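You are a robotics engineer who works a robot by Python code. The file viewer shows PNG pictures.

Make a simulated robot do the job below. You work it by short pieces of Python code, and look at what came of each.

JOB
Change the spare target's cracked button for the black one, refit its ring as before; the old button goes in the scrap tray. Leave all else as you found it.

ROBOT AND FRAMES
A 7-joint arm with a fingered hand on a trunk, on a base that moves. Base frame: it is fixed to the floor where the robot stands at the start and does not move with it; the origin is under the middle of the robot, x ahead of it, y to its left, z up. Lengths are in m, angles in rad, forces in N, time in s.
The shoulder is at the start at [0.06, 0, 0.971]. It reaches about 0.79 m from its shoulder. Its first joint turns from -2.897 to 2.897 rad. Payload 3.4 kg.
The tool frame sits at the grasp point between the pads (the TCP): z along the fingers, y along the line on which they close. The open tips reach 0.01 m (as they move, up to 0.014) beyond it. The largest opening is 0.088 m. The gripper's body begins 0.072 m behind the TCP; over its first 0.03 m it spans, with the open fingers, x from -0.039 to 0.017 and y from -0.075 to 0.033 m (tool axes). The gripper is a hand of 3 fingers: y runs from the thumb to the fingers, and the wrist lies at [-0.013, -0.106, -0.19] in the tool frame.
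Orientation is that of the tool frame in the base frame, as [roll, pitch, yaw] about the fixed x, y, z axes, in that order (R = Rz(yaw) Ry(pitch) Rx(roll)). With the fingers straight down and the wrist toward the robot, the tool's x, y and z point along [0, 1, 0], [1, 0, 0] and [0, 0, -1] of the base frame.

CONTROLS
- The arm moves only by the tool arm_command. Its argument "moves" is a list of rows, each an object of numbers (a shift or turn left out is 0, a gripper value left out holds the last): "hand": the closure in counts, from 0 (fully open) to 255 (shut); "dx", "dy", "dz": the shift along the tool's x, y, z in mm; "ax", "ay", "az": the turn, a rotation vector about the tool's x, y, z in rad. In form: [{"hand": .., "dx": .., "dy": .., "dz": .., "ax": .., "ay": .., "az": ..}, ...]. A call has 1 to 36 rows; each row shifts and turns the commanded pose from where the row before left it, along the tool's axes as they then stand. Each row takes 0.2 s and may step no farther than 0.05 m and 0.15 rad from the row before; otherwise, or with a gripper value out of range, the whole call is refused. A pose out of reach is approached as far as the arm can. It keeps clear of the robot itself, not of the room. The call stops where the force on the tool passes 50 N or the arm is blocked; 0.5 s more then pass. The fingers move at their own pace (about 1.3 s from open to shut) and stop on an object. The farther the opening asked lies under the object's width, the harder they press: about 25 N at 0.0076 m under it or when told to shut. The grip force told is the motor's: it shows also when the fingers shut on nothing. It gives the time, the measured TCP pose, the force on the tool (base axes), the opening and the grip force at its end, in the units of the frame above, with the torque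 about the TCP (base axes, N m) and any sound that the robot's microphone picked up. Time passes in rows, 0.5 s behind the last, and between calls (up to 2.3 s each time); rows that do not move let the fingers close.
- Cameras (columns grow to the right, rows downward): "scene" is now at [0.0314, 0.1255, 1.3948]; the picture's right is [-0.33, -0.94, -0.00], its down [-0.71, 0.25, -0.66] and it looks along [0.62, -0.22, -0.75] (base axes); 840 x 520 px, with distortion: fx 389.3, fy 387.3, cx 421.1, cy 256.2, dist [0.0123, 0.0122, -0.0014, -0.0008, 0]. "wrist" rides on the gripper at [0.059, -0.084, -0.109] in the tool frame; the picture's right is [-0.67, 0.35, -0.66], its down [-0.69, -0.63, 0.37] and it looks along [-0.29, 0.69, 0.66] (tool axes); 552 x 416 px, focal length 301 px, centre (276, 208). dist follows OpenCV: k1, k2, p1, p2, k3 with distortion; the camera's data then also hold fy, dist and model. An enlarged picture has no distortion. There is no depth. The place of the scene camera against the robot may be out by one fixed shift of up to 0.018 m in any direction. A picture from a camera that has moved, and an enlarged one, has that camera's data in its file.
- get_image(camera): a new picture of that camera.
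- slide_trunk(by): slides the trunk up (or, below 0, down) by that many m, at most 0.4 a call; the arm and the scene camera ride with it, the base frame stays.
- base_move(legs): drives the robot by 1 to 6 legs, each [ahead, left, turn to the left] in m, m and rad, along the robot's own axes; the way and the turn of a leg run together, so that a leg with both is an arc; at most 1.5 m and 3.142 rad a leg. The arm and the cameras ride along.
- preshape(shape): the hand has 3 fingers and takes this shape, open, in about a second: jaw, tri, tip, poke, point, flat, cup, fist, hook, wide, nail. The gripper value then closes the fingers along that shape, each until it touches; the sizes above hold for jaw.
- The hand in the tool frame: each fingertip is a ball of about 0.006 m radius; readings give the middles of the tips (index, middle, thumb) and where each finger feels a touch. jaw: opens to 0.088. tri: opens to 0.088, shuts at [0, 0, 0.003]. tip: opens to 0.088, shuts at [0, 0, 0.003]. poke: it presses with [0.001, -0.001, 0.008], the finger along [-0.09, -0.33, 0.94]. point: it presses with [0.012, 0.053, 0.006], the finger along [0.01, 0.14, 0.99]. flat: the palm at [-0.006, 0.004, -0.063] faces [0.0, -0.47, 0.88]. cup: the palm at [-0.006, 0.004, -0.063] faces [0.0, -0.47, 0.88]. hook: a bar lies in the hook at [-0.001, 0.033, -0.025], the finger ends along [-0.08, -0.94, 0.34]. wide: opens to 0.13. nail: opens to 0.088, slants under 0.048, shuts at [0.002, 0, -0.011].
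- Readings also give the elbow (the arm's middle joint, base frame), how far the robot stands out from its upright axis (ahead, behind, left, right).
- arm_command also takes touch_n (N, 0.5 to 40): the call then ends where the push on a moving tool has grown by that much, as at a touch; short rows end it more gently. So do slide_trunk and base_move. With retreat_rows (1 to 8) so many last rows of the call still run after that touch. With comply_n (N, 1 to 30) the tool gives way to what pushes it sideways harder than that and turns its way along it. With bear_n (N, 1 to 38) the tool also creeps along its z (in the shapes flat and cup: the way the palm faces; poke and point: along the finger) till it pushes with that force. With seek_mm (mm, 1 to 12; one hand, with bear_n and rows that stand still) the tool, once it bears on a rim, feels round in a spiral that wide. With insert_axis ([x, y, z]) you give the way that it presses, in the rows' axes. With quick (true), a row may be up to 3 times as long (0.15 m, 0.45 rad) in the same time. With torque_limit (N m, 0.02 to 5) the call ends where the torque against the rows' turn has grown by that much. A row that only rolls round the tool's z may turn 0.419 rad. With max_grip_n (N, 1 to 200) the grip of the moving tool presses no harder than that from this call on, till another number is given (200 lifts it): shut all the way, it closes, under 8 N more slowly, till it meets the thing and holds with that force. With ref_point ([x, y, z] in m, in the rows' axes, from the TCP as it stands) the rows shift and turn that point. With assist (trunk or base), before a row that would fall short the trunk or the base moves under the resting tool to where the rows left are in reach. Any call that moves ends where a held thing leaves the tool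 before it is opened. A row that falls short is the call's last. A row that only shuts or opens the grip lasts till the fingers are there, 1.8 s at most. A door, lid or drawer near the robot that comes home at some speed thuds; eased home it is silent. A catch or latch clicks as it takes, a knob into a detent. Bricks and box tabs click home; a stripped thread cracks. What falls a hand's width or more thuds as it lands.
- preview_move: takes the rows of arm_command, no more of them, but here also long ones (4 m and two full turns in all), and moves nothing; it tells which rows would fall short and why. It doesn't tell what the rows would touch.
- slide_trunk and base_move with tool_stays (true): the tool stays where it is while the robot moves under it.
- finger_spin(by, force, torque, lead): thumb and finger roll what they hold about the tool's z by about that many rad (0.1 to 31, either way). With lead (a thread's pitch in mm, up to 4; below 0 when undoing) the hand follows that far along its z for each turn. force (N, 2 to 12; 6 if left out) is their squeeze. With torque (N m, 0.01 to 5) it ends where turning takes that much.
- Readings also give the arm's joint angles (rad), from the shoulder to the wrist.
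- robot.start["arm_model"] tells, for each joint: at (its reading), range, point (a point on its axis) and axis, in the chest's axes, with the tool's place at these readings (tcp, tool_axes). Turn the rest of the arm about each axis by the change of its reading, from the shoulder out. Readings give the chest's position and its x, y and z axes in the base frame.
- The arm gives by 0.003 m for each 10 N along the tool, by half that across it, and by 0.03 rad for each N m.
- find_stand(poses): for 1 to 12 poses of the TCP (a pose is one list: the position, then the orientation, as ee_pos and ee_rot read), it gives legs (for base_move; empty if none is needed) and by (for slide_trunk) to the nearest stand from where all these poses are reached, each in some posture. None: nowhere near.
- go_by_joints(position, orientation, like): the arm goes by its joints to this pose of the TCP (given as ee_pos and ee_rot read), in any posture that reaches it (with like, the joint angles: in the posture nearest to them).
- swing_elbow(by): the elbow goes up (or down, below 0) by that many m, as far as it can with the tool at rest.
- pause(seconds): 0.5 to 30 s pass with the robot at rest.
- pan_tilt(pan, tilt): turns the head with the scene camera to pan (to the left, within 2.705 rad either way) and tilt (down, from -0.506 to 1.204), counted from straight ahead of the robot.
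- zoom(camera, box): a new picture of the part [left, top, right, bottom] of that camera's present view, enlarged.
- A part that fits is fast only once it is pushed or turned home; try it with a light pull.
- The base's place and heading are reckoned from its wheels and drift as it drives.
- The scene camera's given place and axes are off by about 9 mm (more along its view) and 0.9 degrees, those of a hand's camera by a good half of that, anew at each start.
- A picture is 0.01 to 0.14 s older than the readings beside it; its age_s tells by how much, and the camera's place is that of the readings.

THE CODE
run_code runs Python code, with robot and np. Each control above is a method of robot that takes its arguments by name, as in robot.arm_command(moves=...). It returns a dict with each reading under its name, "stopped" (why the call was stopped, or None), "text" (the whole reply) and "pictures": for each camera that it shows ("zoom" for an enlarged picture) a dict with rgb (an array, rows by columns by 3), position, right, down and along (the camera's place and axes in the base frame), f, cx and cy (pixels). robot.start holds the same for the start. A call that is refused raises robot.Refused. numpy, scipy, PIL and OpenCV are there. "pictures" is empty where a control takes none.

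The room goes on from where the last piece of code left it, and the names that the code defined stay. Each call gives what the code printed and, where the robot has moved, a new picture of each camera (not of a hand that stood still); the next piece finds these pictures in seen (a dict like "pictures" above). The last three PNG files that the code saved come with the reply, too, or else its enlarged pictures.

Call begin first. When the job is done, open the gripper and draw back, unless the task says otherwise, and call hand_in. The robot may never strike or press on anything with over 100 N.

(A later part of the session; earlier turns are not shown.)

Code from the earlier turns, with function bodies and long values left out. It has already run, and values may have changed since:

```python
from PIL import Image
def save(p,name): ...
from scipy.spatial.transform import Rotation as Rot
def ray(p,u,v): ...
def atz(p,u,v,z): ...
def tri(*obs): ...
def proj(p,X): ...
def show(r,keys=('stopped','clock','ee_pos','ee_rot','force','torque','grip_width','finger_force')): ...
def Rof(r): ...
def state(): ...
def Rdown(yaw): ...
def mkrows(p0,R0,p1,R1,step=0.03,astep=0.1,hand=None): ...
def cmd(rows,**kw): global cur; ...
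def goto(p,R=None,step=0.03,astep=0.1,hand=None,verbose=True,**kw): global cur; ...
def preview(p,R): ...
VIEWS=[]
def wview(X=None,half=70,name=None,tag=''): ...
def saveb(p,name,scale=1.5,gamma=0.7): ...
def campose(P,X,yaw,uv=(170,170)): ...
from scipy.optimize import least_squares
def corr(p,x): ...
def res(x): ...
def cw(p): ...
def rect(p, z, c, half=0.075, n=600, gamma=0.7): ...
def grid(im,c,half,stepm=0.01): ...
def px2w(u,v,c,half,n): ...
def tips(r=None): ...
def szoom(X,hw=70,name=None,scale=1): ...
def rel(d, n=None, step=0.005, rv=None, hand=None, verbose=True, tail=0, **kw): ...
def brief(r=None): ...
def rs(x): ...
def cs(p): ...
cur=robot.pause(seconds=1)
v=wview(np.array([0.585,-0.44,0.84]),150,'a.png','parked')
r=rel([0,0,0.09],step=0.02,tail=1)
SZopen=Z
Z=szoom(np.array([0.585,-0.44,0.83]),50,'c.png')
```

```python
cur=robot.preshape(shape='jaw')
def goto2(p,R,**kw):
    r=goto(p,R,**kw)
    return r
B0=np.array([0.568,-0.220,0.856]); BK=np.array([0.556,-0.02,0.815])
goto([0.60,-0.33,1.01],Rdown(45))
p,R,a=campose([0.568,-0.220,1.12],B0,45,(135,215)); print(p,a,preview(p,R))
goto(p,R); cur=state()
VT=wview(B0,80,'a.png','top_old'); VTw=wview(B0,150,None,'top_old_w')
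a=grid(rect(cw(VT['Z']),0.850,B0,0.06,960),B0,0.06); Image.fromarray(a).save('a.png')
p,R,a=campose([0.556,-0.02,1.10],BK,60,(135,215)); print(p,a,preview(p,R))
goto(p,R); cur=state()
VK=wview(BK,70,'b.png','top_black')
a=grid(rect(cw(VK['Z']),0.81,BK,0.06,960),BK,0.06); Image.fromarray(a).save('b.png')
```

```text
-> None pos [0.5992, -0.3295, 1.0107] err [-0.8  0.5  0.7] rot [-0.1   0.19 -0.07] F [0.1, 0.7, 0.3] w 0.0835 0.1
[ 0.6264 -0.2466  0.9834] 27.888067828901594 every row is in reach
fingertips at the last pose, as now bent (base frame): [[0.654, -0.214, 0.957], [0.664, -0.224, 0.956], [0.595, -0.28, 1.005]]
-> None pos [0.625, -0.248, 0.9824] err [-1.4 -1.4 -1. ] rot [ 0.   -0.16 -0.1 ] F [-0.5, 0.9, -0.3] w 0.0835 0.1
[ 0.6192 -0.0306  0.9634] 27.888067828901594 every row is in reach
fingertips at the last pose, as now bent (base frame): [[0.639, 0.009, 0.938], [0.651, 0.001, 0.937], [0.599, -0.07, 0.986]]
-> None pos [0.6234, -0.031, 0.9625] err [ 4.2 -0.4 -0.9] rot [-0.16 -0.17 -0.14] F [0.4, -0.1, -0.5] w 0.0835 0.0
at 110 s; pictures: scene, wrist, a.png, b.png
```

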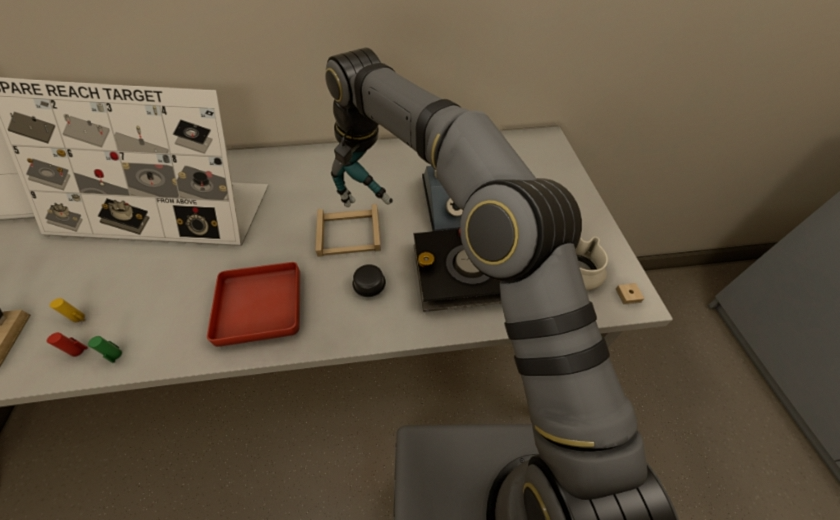

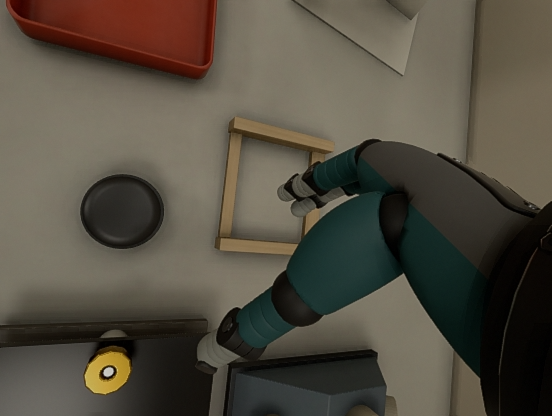

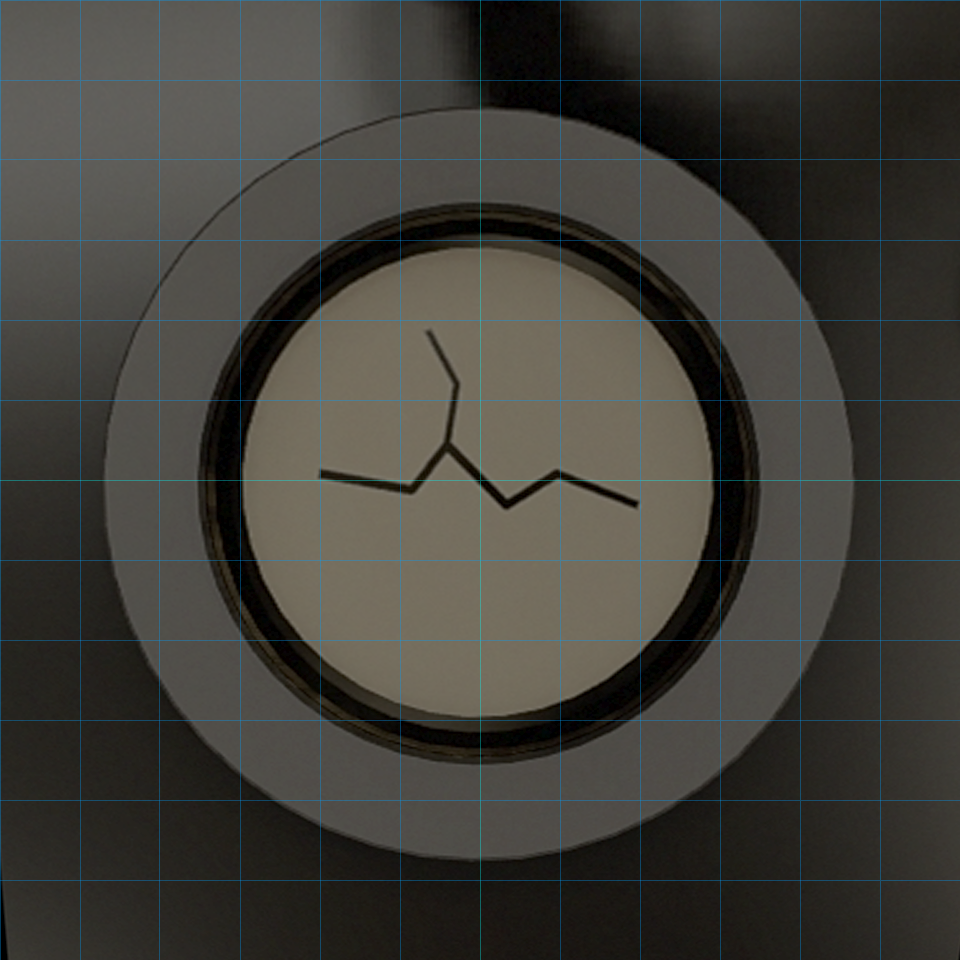

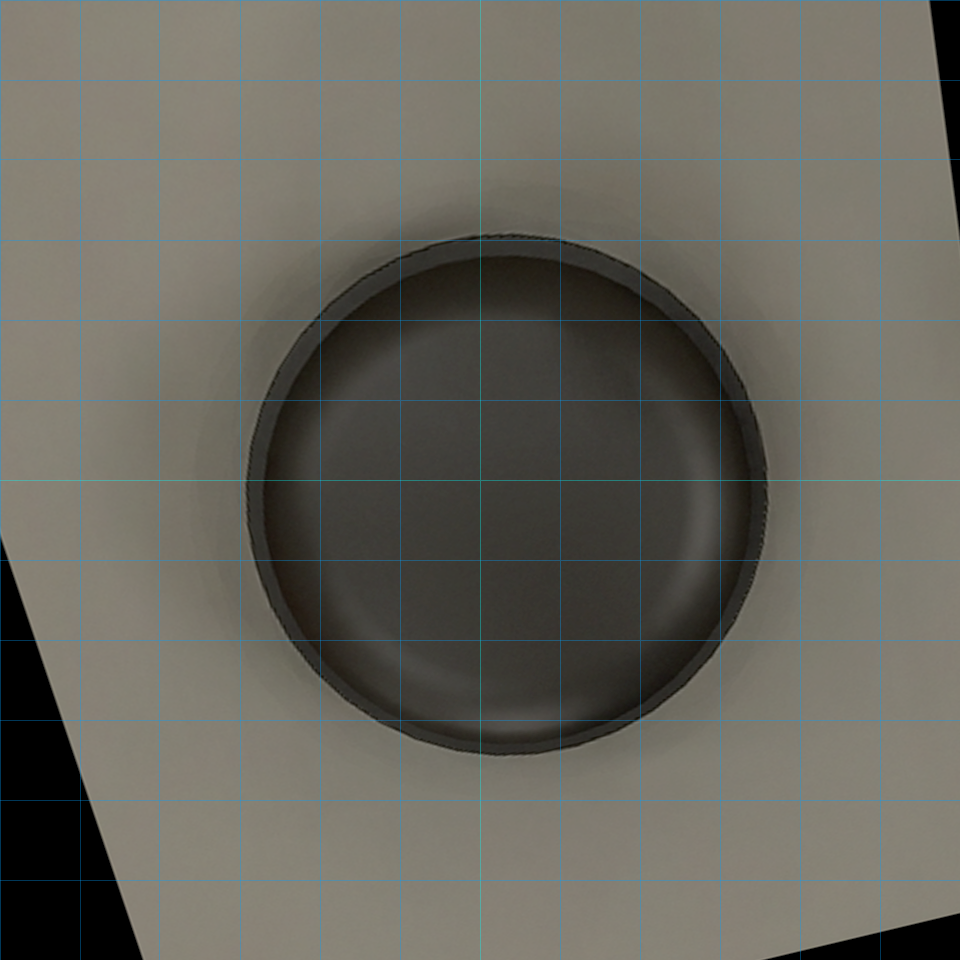

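```python
HC=np.array([0.5675,-0.2199]); BK=np.array([0.5541,-0.0234,0.815])
goto([0.56,-0.06,1.0],Rdown(60))
goto([0.47,-0.17,0.95],Rdown(70)); cur=state()
VK2=wview(BK,45,'a.png','black_obl')
TR=np.array([0.525,0.19,0.81])
VTR=wview(TR,60,'b.png','tray')
Z=szoom(TR,70,'c.png'); SZtray=Z
print(cur['joint angles'])
```

```text
-> None pos [0.5595, -0.0598, 1.0022] err [-0.5  0.2  2.2] rot [-0.05  0.1   0.11] F [0.5, 0.5, -0.7] w 0.0835 0.1
-> None pos [0.4693, -0.1704, 0.9499] err [-0.7 -0.4 -0.1] rot [0.11 0.02 0.26] F [0.5, -0.1, 0.3] w 0.0835 0.1
[1.74, 0.335, 1.85, 2.271, 0.405, 0.724, -1.421]
at 115 s; pictures: scene, wrist, a.png, b.png, c.png
```

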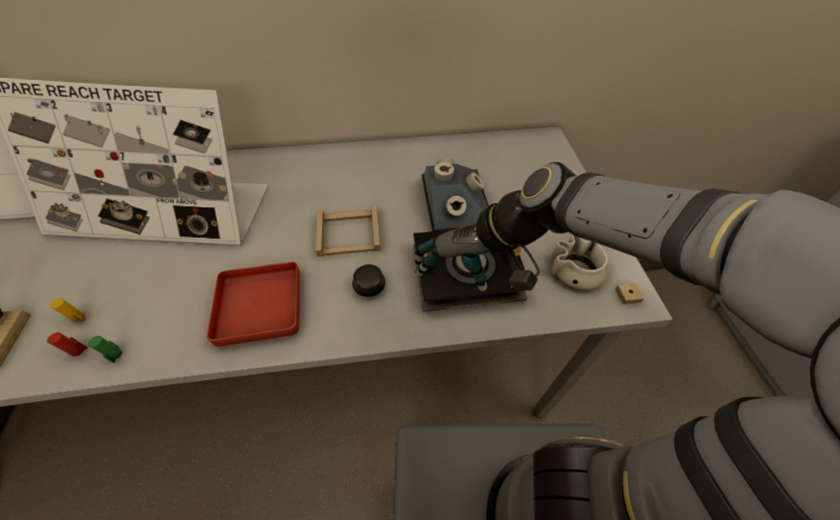

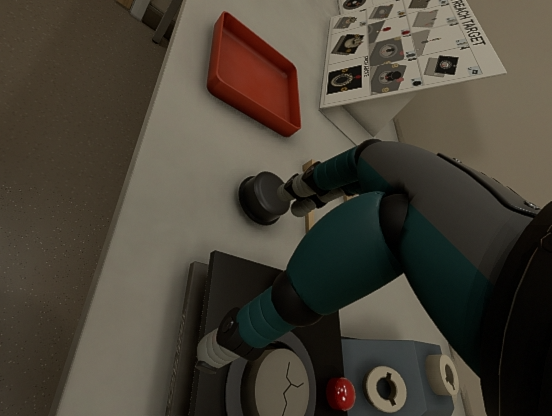

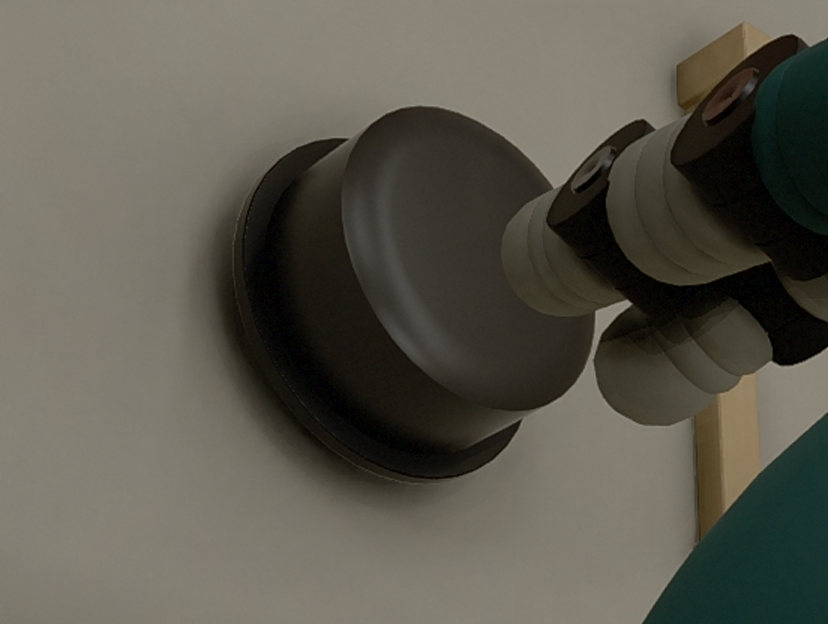

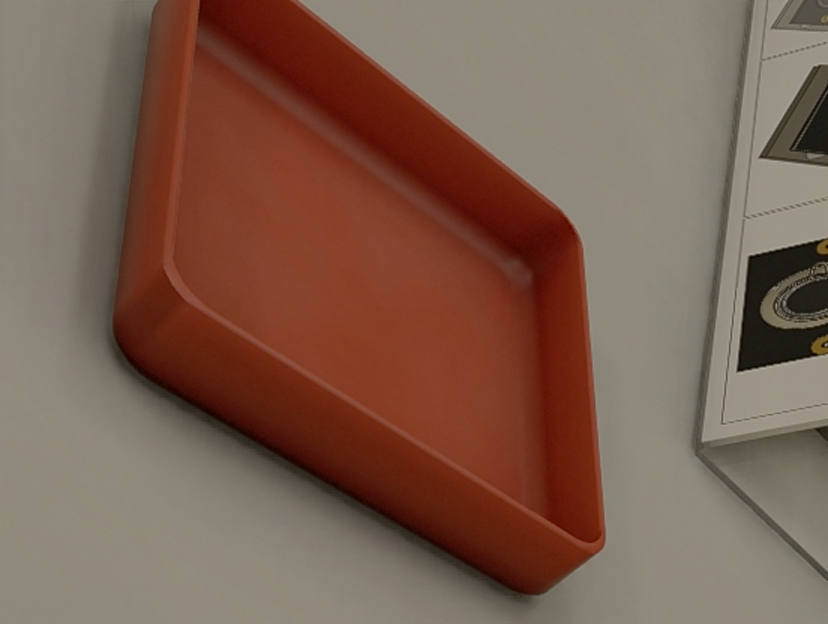

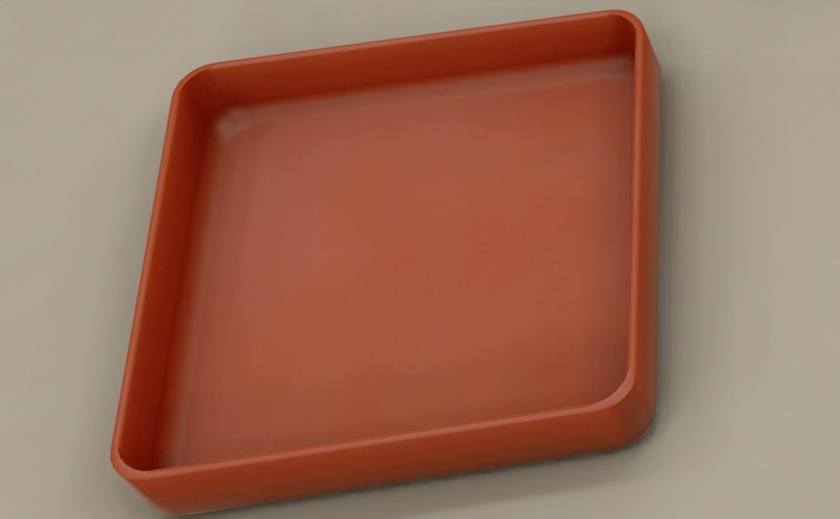

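```python
def fitcirc(obs,x0,fixR=None):
    def rs(x):
        out=[]
        for p,uvs in obs:
            for u,v in uvs:
                X=atz(p,u,v,x[2]); out.append(np.hypot(X[0]-x[0],X[1]-x[1])-x[3])
        if fixR: out.append((x[3]-fixR)*10)
        return np.array(out)
    s=least_squares(rs,x0,x_scale=0.001); return s.x,np.abs(s.fun).max()
def fromrect(p,z,c,half,n,uvs):
    return [tuple(proj(p,np.append(px2w(u,v,c,half,n),z))[0]) for u,v in uvs]
pk=cw(VK['Z']); pk2=cw(VK2['Z']); c0=np.array([0.556,-0.02])
top=fitcirc([(pk2,np.array([(343,195),(350,265),(385,335),(440,385),(510,410),(570,390),(594,330),(420,106),(365,135),(490,135)])/1.5),(pk,fromrect(pk,0.81,c0,0.06,960,[(263,497),(752,497),(507,256),(507,744)]))],[0.554,-0.023,0.83,0.028])
fl=fitcirc([(pk2,np.array([(236,240),(245,310),(290,390),(350,450),(420,478),(490,465),(520,425),(290,152),(335,139)])/1.5),(pk,fromrect(pk,0.81,c0,0.06,960,[(247,495),(768,495),(507,234),(507,755)]))],[0.554,-0.023,0.81,0.032])
print(top,fl)
pt=cw(VT['Z']); 
hole=fitcirc([(cs(SZopen),[(217,180),(558,195),(390,319),(270,278),(510,280)]),(pt,fromrect(pt,0.85,B0,0.06,960,[(198,483),(760,483),(479,203),(479,764)]))],[0.568,-0.22,0.85,0.035])
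old=fitcirc([(cs(SZopen),[(251,148),(532,162),(400,266),(380,44),(300,234),(490,235)]),(pt,fromrect(pt,0.85,B0,0.06,960,[(243,483),(714,483),(479,247),(479,717)]))],[0.568,-0.22,0.86,0.028])
print(hole,old)
for a,b in [((172,285),(622,400)),((597,543),(632,17)),((574,220),(187,76))]:
    print(tri((cw(VTR['Z']),a[0]/1.5,a[1]/1.5),(cs(SZtray),*b)))
print([atz(cs(SZtray),*uv,0.828) for uv in [(622,400),(632,17),(187,76),(120,468)]])
```

```text
(array([ 0.5543, -0.0237,  0.8326,  0.0281]), np.float64(0.0006654275090384812)) (array([ 0.5541, -0.0235,  0.8108,  0.0327]), np.float64(0.0007819273538515817))
(array([ 0.5675, -0.2197,  0.8536,  0.0346]), np.float64(0.0006766820255193068)) (array([ 0.5677, -0.2198,  0.8624,  0.028 ]), np.float64(0.000668831750118757))
(array([0.4508, 0.1004, 0.8275]), [0.0001, 0.0001])
(array([0.5893, 0.1213, 0.8309]), [0.0002, 0.0002])
(array([0.5674, 0.2614, 0.8314]), [0.0003, 0.0003])
[array([0.4504, 0.1002, 0.828 ]), array([0.5918, 0.1224, 0.828 ]), array([0.5701, 0.2636, 0.828 ]), array([0.4309, 0.2421, 0.828 ])]
at 115 s; pictures: none, as the robot has not moved
```

```python
HC=np.array([0.5676,-0.2198]); RB=Rdown(55)
cur=robot.preshape(shape='tri')
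r=cmd([{'hand':55}]); brief()
goto([*HC,0.93],RB)
def servo(p,R=None,tol=0.0007,n=4,gain=0.8,**kw):
    global cur
    p=np.array(p,float)
    for i in range(n):
        e=p-np.array(cur['ee_pos']); 
        rv=np.zeros(3) if R is None else Rot.from_matrix(R@Rof(cur).T).as_rotvec()
        if np.abs(e).max()<tol and np.linalg.norm(rv)<0.006: break
        g=1.0 if np.linalg.norm(e)>0.005 else gain
        r=rel(e*g,rv=rv*g if np.linalg.norm(rv)>=0.006 else None,tail=2,verbose=False,**kw)
        if r['stopped']: print(r['stopped']); break
    print('servo',i,cur['ee_pos'],'err',np.round((np.array(cur['ee_pos'])-p)*1000,1),'F',cur.get('mean force',cur['force']))
servo([*HC,0.882],RB,touch_n=4)
print(tips(),cur['joint angles'])
v=wview(np.array([*HC,0.865]),120,'a.png','hover_old')
Z=szoom(np.array([*HC,0.87]),55,'b.png')
```

```text
{'stopped': None, 'ee_pos': [0.4693, -0.1704, 0.9499], 'ee_rot': [3.137, -0.001, 2.793], 'force': [-0.4, -0.1, 0.2], 'mean force': [-0.06, 0.07, 0.11], 'torque': [0.03, 0.0, 0.01], 'grip_width': 0.0735, 'finger_force': 0.2, 'fingertips': [[0.0071, 0.0414, 0.0044], [-0.0083, 0.0397, 0.0028], [-0.0009, -0.0409, 0.0031]]}
-> None pos [0.5662, -0.2191, 0.9289] err [-1.4  0.7 -1.1] rot [0.18 0.22 0.19] F [0.7, -0.4, 0.5] w 0.0696 0.1
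servo 3 [0.5677, -0.2196, 0.8824] err [0.1 0.2 0.4] F [-0.23, 0.31, 0.11]
[[ 0.5856 -0.1815  0.8797]
 [ 0.5972 -0.1917  0.8796]
 [ 0.5451 -0.2537  0.8793]] [0.984, 0.546, 1.005, 2.018, 0.234, 0.499, -1.279]
at 123 s; pictures: scene, wrist, a.png, b.png
```

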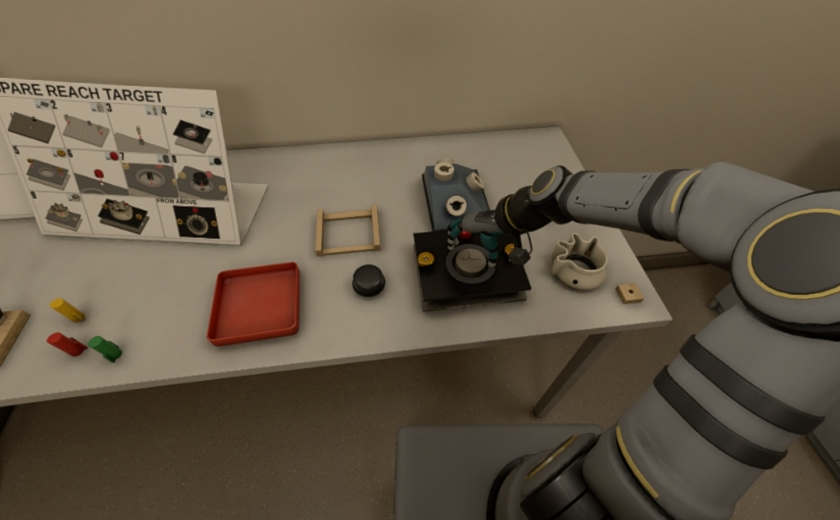

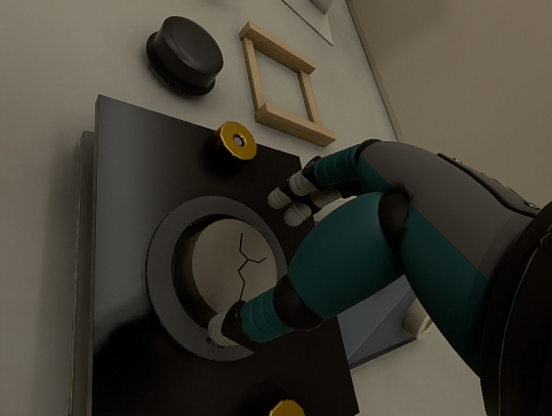

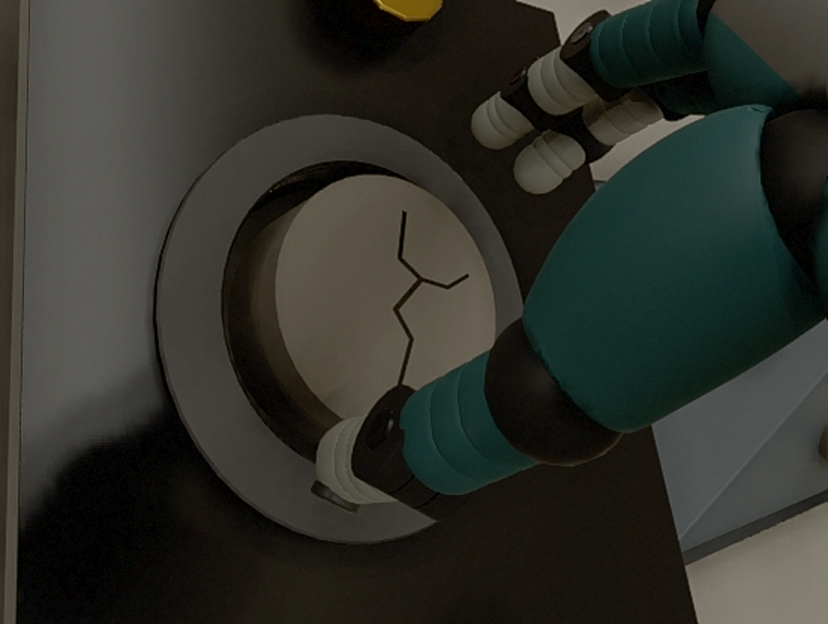

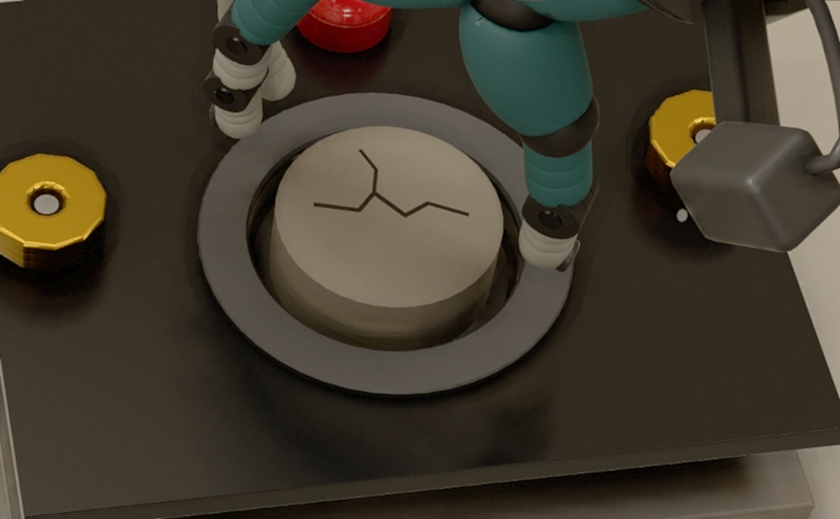

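```python
r=rel([0,0,-0.014],step=0.003,tail=2,touch_n=2.5)
servo([*HC,cur['ee_pos'][2]],RB,touch_n=3)
r=rel([0,0,-0.012],step=0.001,tail=2,touch_n=2.0); brief()
cur=robot.pause(seconds=1); brief(); print(tips())
v=wview(np.array([*HC,0.86]),120,'a.png','touch_old')
Z=szoom(np.array([*HC,0.865]),55,'b.png')
```

```text
rel None pos [0.568, -0.219, 0.8694] moved [  0.3   0.6 -13. ] rot [-3.142, -0.005, 2.534] F [0.5, 1.3, -0.4] T [0.03, -0.01, 0.0] w 0.0696 0.0
servo 3 [0.5669, -0.22, 0.8705] err [-0.7 -0.2  1.1] F [0.17, 0.19, 0.35]
rel None pos [0.5661, -0.2178, 0.8605] moved [ -0.8   2.2 -10. ] rot [3.138, -0.001, 2.532] F [-0.6, 0.9, 8.4] T [0.11, -0.16, -0.02] w 0.0696 0.0
{'stopped': None, 'ee_pos': [0.5661, -0.2178, 0.8605], 'ee_rot': [3.138, -0.001, 2.532], 'force': [-0.6, 0.9, 8.4], 'mean force': [-0.4, 0.37, 6.66], 'torque': [0.11, -0.16, -0.02], 'grip_width': 0.0696, 'finger_force': 0.0, 'fingertips': [[0.0071, 0.0415, 0.0028], [-0.0073, 0.0403, 0.003], [-0.0009, -0.0409, 0.0031]]}
{'stopped': None, 'ee_pos': [0.566, -0.2179, 0.8605], 'ee_rot': [3.138, -0.001, 2.532], 'force': [-0.1, 0.8, 8.3], 'mean force': [-0.09, 0.51, 6.3], 'torque': [0.16, -0.14, 0.03], 'grip_width': 0.0696, 'finger_force': 0.0, 'fingertips': [[0.0071, 0.0415, 0.0028], [-0.0073, 0.0403, 0.003], [-0.0009, -0.0409, 0.0031]]}
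[[ 0.5839 -0.1798  0.8579]
 [ 0.5951 -0.189   0.8576]
 [ 0.5433 -0.2519  0.8573]]
at 132 s; pictures: scene, wrist, a.png, b.png
```

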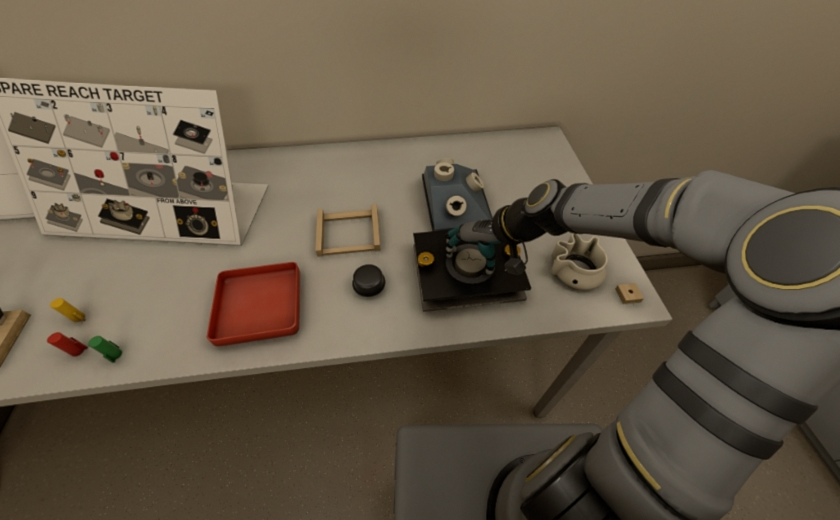

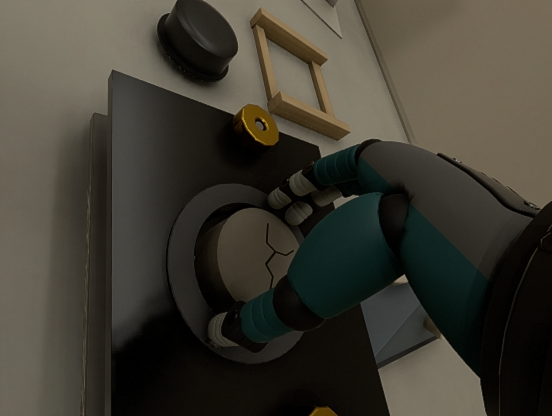

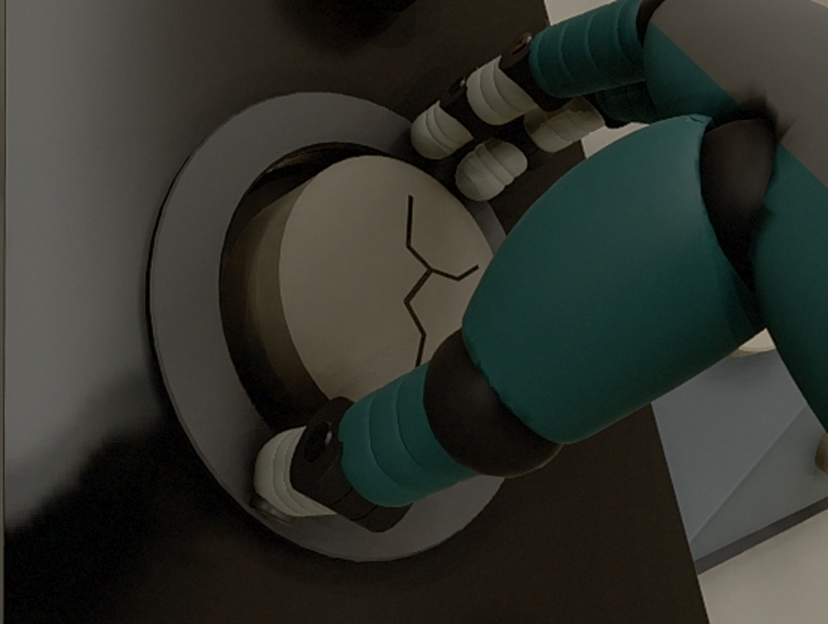

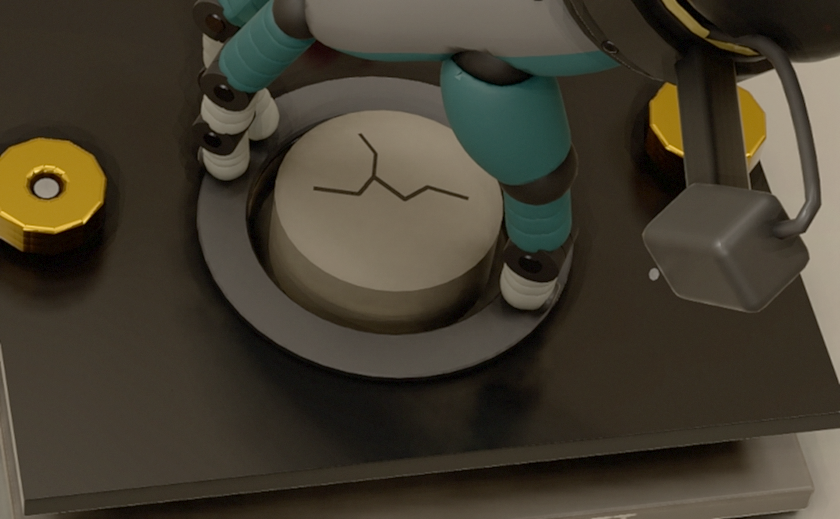

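```python
r=rel([0,0,0.0025],step=0.001,tail=2)
servo([*HC,0.8617],RB,tol=0.0008,n=5,gain=0.6)
r=cmd([{'hand':255},{'hand':255},{'hand':255}],max_grip_n=7); brief()
cur=robot.pause(seconds=1); brief(); print(tips())
v=wview(np.array([*HC,0.86]),120,'a.png','grip_old')
Z=szoom(np.array([*HC,0.865]),55,'b.png')
```

```text
rel None pos [0.5665, -0.2176, 0.861] moved [0.5 0.3 0.5] rot [3.14, -0.001, 2.532] F [-0.2, 1.3, 2.5] T [0.02, -0.09, 0.02] w 0.0696 0.0
servo 1 [0.5679, -0.2196, 0.861] err [ 0.3  0.2 -0.7] F [-0.46, 0.38, 1.53]
{'stopped': None, 'ee_pos': [0.5682, -0.2195, 0.8607], 'ee_rot': [3.141, -0.001, 2.533], 'force': [1.1, -0.2, 0.7], 'mean force': [0.62, 0.47, 1.42], 'torque': [0.02, 0.01, 0.01], 'grip_width': 0.0429, 'finger_force': 7.1, 'fingertips': [[0.0083, 0.0262, 0.0031], [-0.0066, 0.0263, 0.0031], [0.0001, -0.0313, 0.0023]], 'touch': [[0.0076, 0.025, 0.0029], [-0.0046, 0.0245, 0.0089], [0.0001, -0.0299, 0.0017]]}
{'stopped': None, 'ee_pos': [0.5682, -0.2195, 0.8608], 'ee_rot': [3.141, -0.001, 2.533], 'force': [0.3, 0.4, 1.0], 'mean force': [1.07, 0.55, 1.04], 'torque': [-0.03, -0.01, 0.0], 'grip_width': 0.0434, 'finger_force': 6.7, 'fingertips': [[0.0083, 0.0262, 0.0031], [-0.0066, 0.0263, 0.0031], [-0.001, -0.031, 0.0033]], 'touch': [[0.0079, 0.0257, 0.0031], [-0.0041, 0.0253, 0.0089], [0.0003, -0.0302, 0.0031]]}
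[[ 0.5764 -0.1933  0.8577]
 [ 0.5886 -0.2017  0.8577]
 [ 0.5513 -0.2455  0.8575]]
at 137 s; pictures: scene, wrist, a.png, b.png
```

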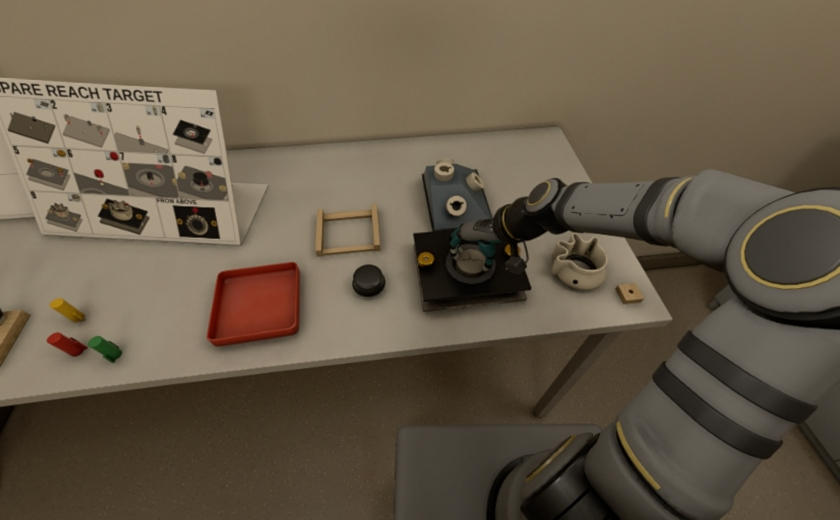

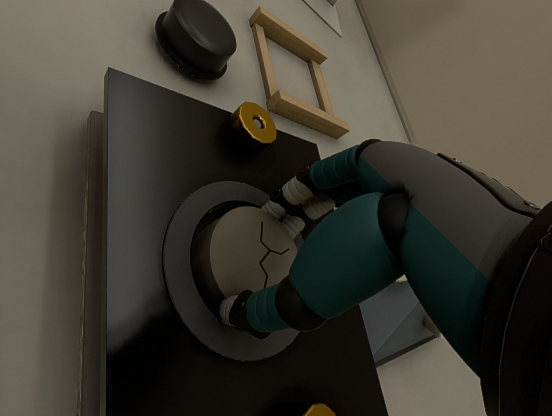

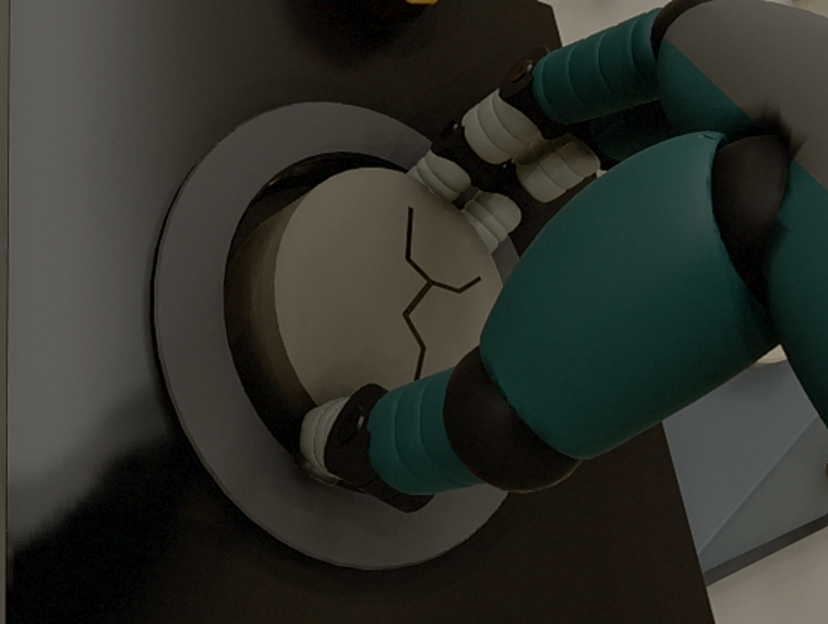

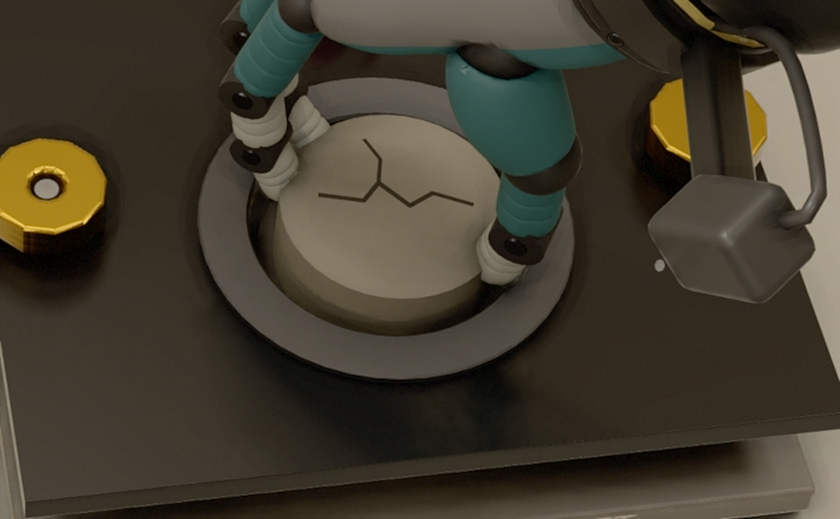

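```python
OLD=dict(pos=np.array(cur['ee_pos']),R=Rof(cur),view=VIEWS[-1])
def heard(r): return [l for l in r['text'].split('\n') if 'heard' in l]
for i in range(3):
    r=rel([0,0,0.004],n=4,tail=2,touch_n=6,max_grip_n=6); print('   ',r.get('mean force'),r.get('touch'),r['fingertips'],heard(r))
    if r['stopped']: break
v=wview(np.array([*HC,0.865]),120,'a.png','lift_old')
Z=szoom(np.array([*HC,0.865]),55,'b.png')
```

```text
rel None pos [0.5675, -0.2203, 0.8653] moved [-0.7 -0.8  4.5] rot [3.139, -0.003, 2.533] F [0.1, 0.7, -2.7] T [0.06, -0.05, 0.02] w 0.0427 6.4
    [0.38, 0.79, -1.73] [[0.0083, 0.0255, 0.0032], [-0.0046, 0.0256, 0.0086], [0.0008, -0.0299, 0.0031]] [[0.0081, 0.0252, 0.0022], [-0.0066, 0.0263, 0.0031], [0.0012, -0.0308, 0.0028]] []
rel None pos [0.5687, -0.22, 0.8695] moved [1.2 0.3 4.2] rot [3.139, -0.001, 2.533] F [0.8, 1.3, -0.9] T [0.07, -0.03, 0.03] w 0.0448 6.2
    [0.76, 1.26, -0.98] [[0.0082, 0.0244, 0.0036], [-0.0043, 0.0256, 0.009], [-0.0011, -0.0297, 0.0033]] [[0.0081, 0.0252, 0.0022], [-0.0067, 0.0257, 0.0039], [-0.0011, -0.0313, 0.0025]] []
rel None pos [0.5692, -0.2198, 0.8729] moved [0.5 0.2 3.4] rot [3.141, -0.003, 2.533] F [0.0, -0.1, -1.4] T [0.01, 0.0, -0.01] w 0.0423 6.6
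    [0.27, 0.01, -0.25] [[0.0068, 0.0246, 0.0043], [-0.0039, 0.0252, 0.009], [0.0003, -0.0297, 0.0032]] [[0.0071, 0.0256, 0.0034], [-0.0067, 0.0257, 0.0039], [-0.0004, -0.031, 0.0029]] []
at 141 s; pictures: scene, wrist, a.png, b.png
```

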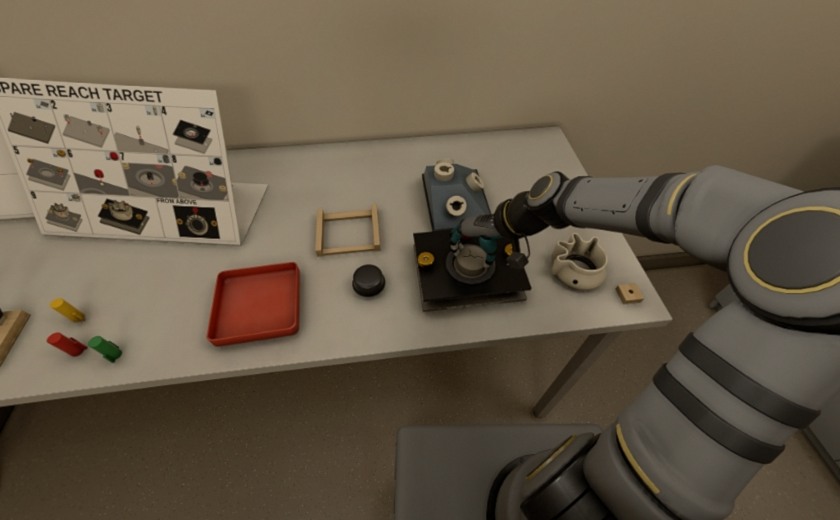

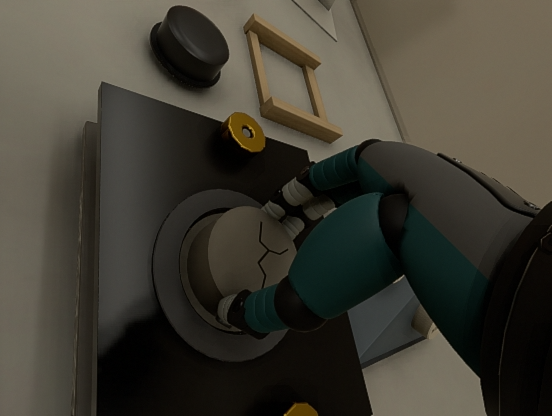

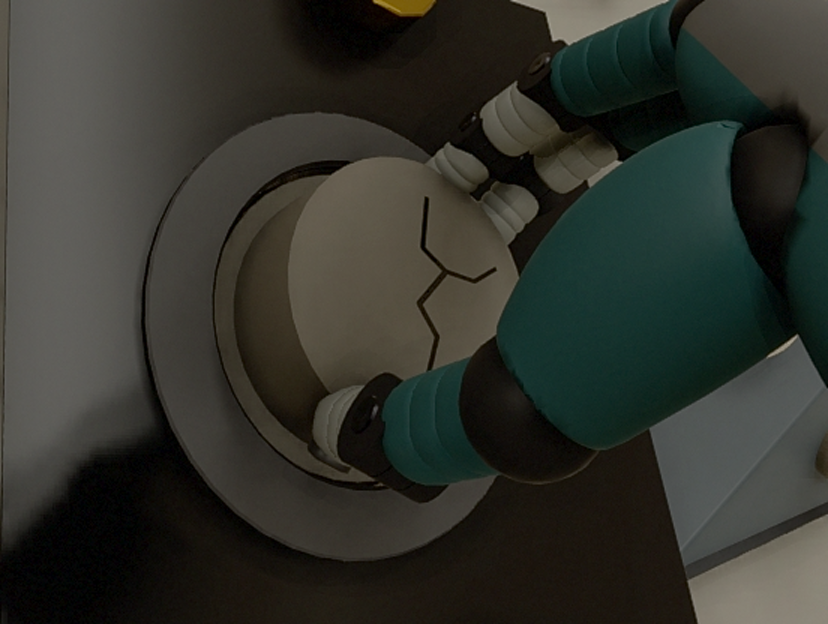

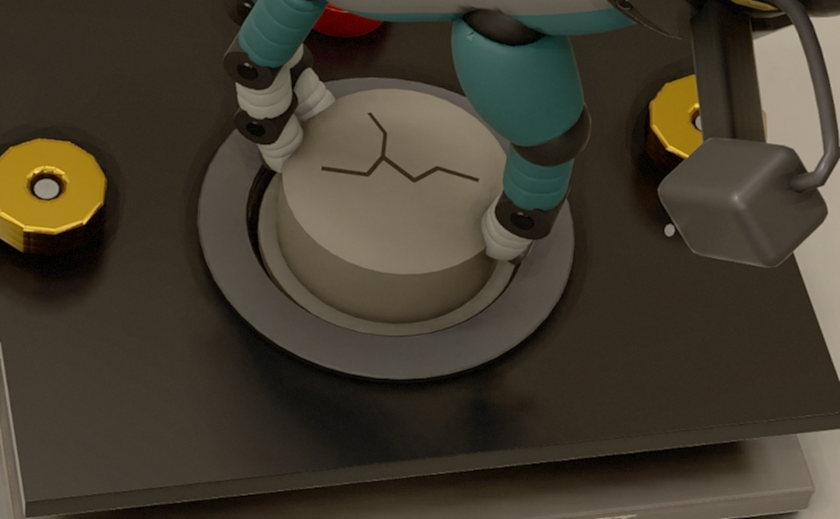

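```python
r=rel([-0.0005,0,0.015],step=0.002,tail=2,touch_n=4); print(heard(r))
r=rel([0,0,0.03],step=0.004,tail=2,touch_n=4); print(heard(r)); brief()
v=wview(np.array([*HC,0.87]),150,'a.png','lift_old2')
Z=szoom(np.array([*HC,0.87]),60,'b.png')
```

```text
rel None pos [0.5674, -0.22, 0.8874] moved [-1.8 -0.2 14.5] rot [3.141, -0.003, 2.533] F [-0.5, 1.2, -0.1] T [0.01, 0.01, 0.01] w 0.0429 6.2
[]
rel None pos [0.5686, -0.2199, 0.9186] moved [ 1.2  0.1 31.2] rot [3.141, -0.001, 2.533] F [1.3, -0.5, 0.0] T [-0.03, 0.02, -0.01] w 0.0429 6.1
[]
{'stopped': None, 'ee_pos': [0.5686, -0.2199, 0.9186], 'ee_rot': [3.141, -0.001, 2.533], 'force': [1.3, -0.5, 0.0], 'mean force': [0.3, -0.19, -0.17], 'torque': [-0.03, 0.02, -0.01], 'grip_width': 0.0429, 'finger_force': 6.1, 'fingertips': [[0.007, 0.025, 0.0046], [-0.0082, 0.0247, 0.0034], [0.0003, -0.0311, 0.0021]], 'touch': [[0.0068, 0.0251, 0.0027], [-0.0064, 0.0244, 0.0058], [0.0007, -0.0301, 0.0022]]}
at 145 s; pictures: scene, wrist, a.png, b.png
```

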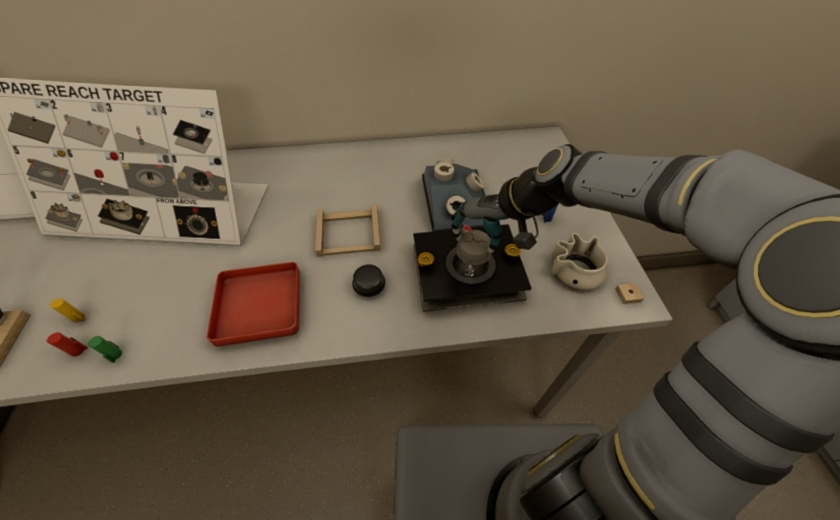

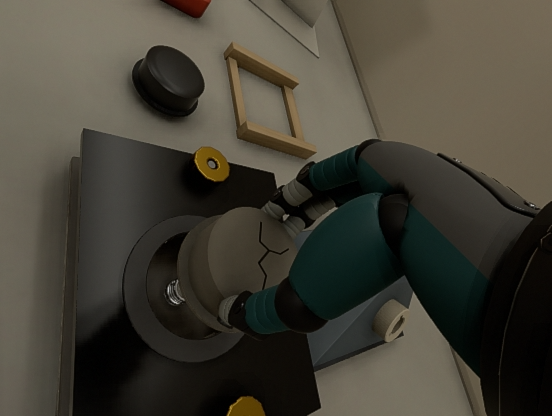

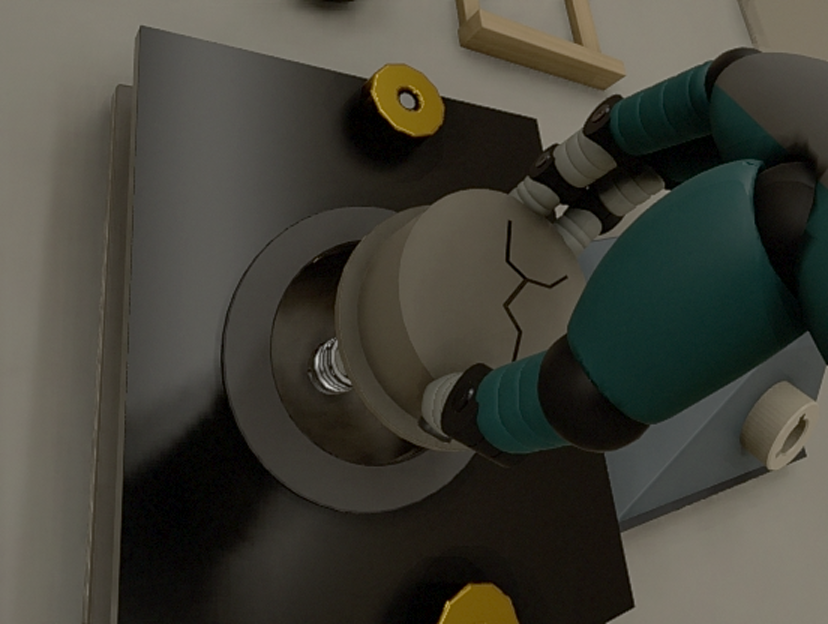

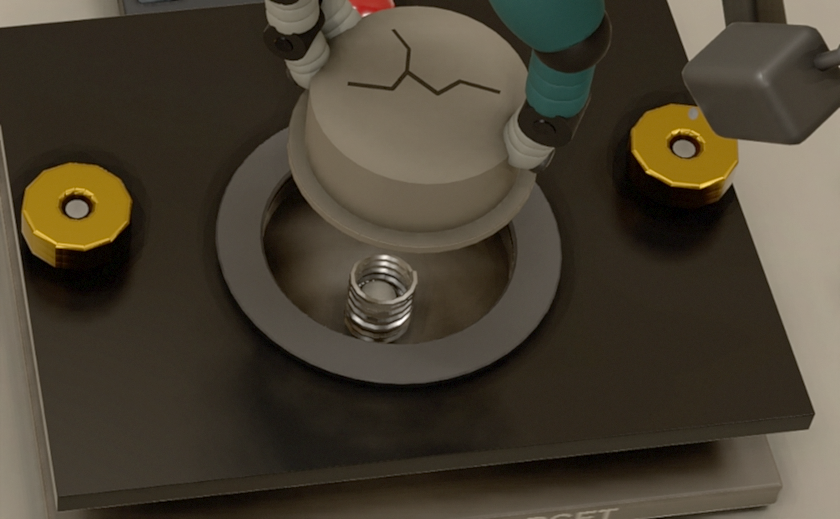

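```python
print(preview([0.5105,0.182,0.835],RB))
r=rel([0,0,0.025],step=0.006)
r=goto([0.5105,0.182,0.94],RB,step=0.015); brief()
r=rel([0,0,-0.075],step=0.008,tail=2,touch_n=3); brief()
v=wview(np.array(cur['ee_pos']),190,'a.png','tray')
Z=szoom(np.array([0.51,0.182,0.83]),80,'b.png')
```

```text
every row is in reach
fingertips at the last pose, as now bent (base frame): [[0.519, 0.207, 0.83], [0.531, 0.198, 0.831], [0.492, 0.157, 0.832]]
rel None pos [0.5685, -0.2209, 0.9434] moved [-0.1 -1.  24.8] rot [3.141, -0.001, 2.533] F [-1.1, 0.0, 0.4] T [-0.03, 0.01, -0.01] w 0.0422 6.1
-> None pos [0.5103, 0.1819, 0.9393] err [-0.2 -0.1 -0.7] rot [0.06 0.03 0.13] F [0.4, -0.1, -0.3] w 0.0424 6.7
{'stopped': None, 'ee_pos': [0.5103, 0.1819, 0.9393], 'ee_rot': [3.141, -0.001, 2.533], 'force': [0.4, -0.1, -0.3], 'torque': [0.0, -0.01, 0.01], 'grip_width': 0.0424, 'finger_force': 6.7, 'fingertips': [[0.0072, 0.0247, 0.0037], [-0.0082, 0.0247, 0.0034], [-0.0017, -0.0303, 0.0027]], 'touch': [[0.0071, 0.0246, 0.0035], [-0.0072, 0.0243, 0.0042], [0.0002, -0.0302, 0.0021]]}
rel None pos [0.5113, 0.1825, 0.8645] moved [  1.    0.6 -74.8] rot [3.141, -0.001, 2.533] F [-0.5, -0.5, -0.9] T [0.03, 0.0, -0.01] w 0.0428 6.4
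{'stopped': None, 'ee_pos': [0.5113, 0.1825, 0.8645], 'ee_rot': [3.141, -0.001, 2.533], 'force': [-0.5, -0.5, -0.9], 'mean force': [0.18, 0.08, -0.38], 'torque': [0.03, 0.0, -0.01], 'grip_width': 0.0428, 'finger_force': 6.4, 'fingertips': [[0.0087, 0.0248, 0.003], [-0.0062, 0.0252, 0.0036], [0.0001, -0.0319, 0.0029]], 'touch': [[0.0078, 0.0254, 0.0033], [-0.0072, 0.0235, 0.0035], [-0.0004, -0.0304, 0.0031]]}
at 157 s; pictures: scene, wrist, a.png, b.png
```

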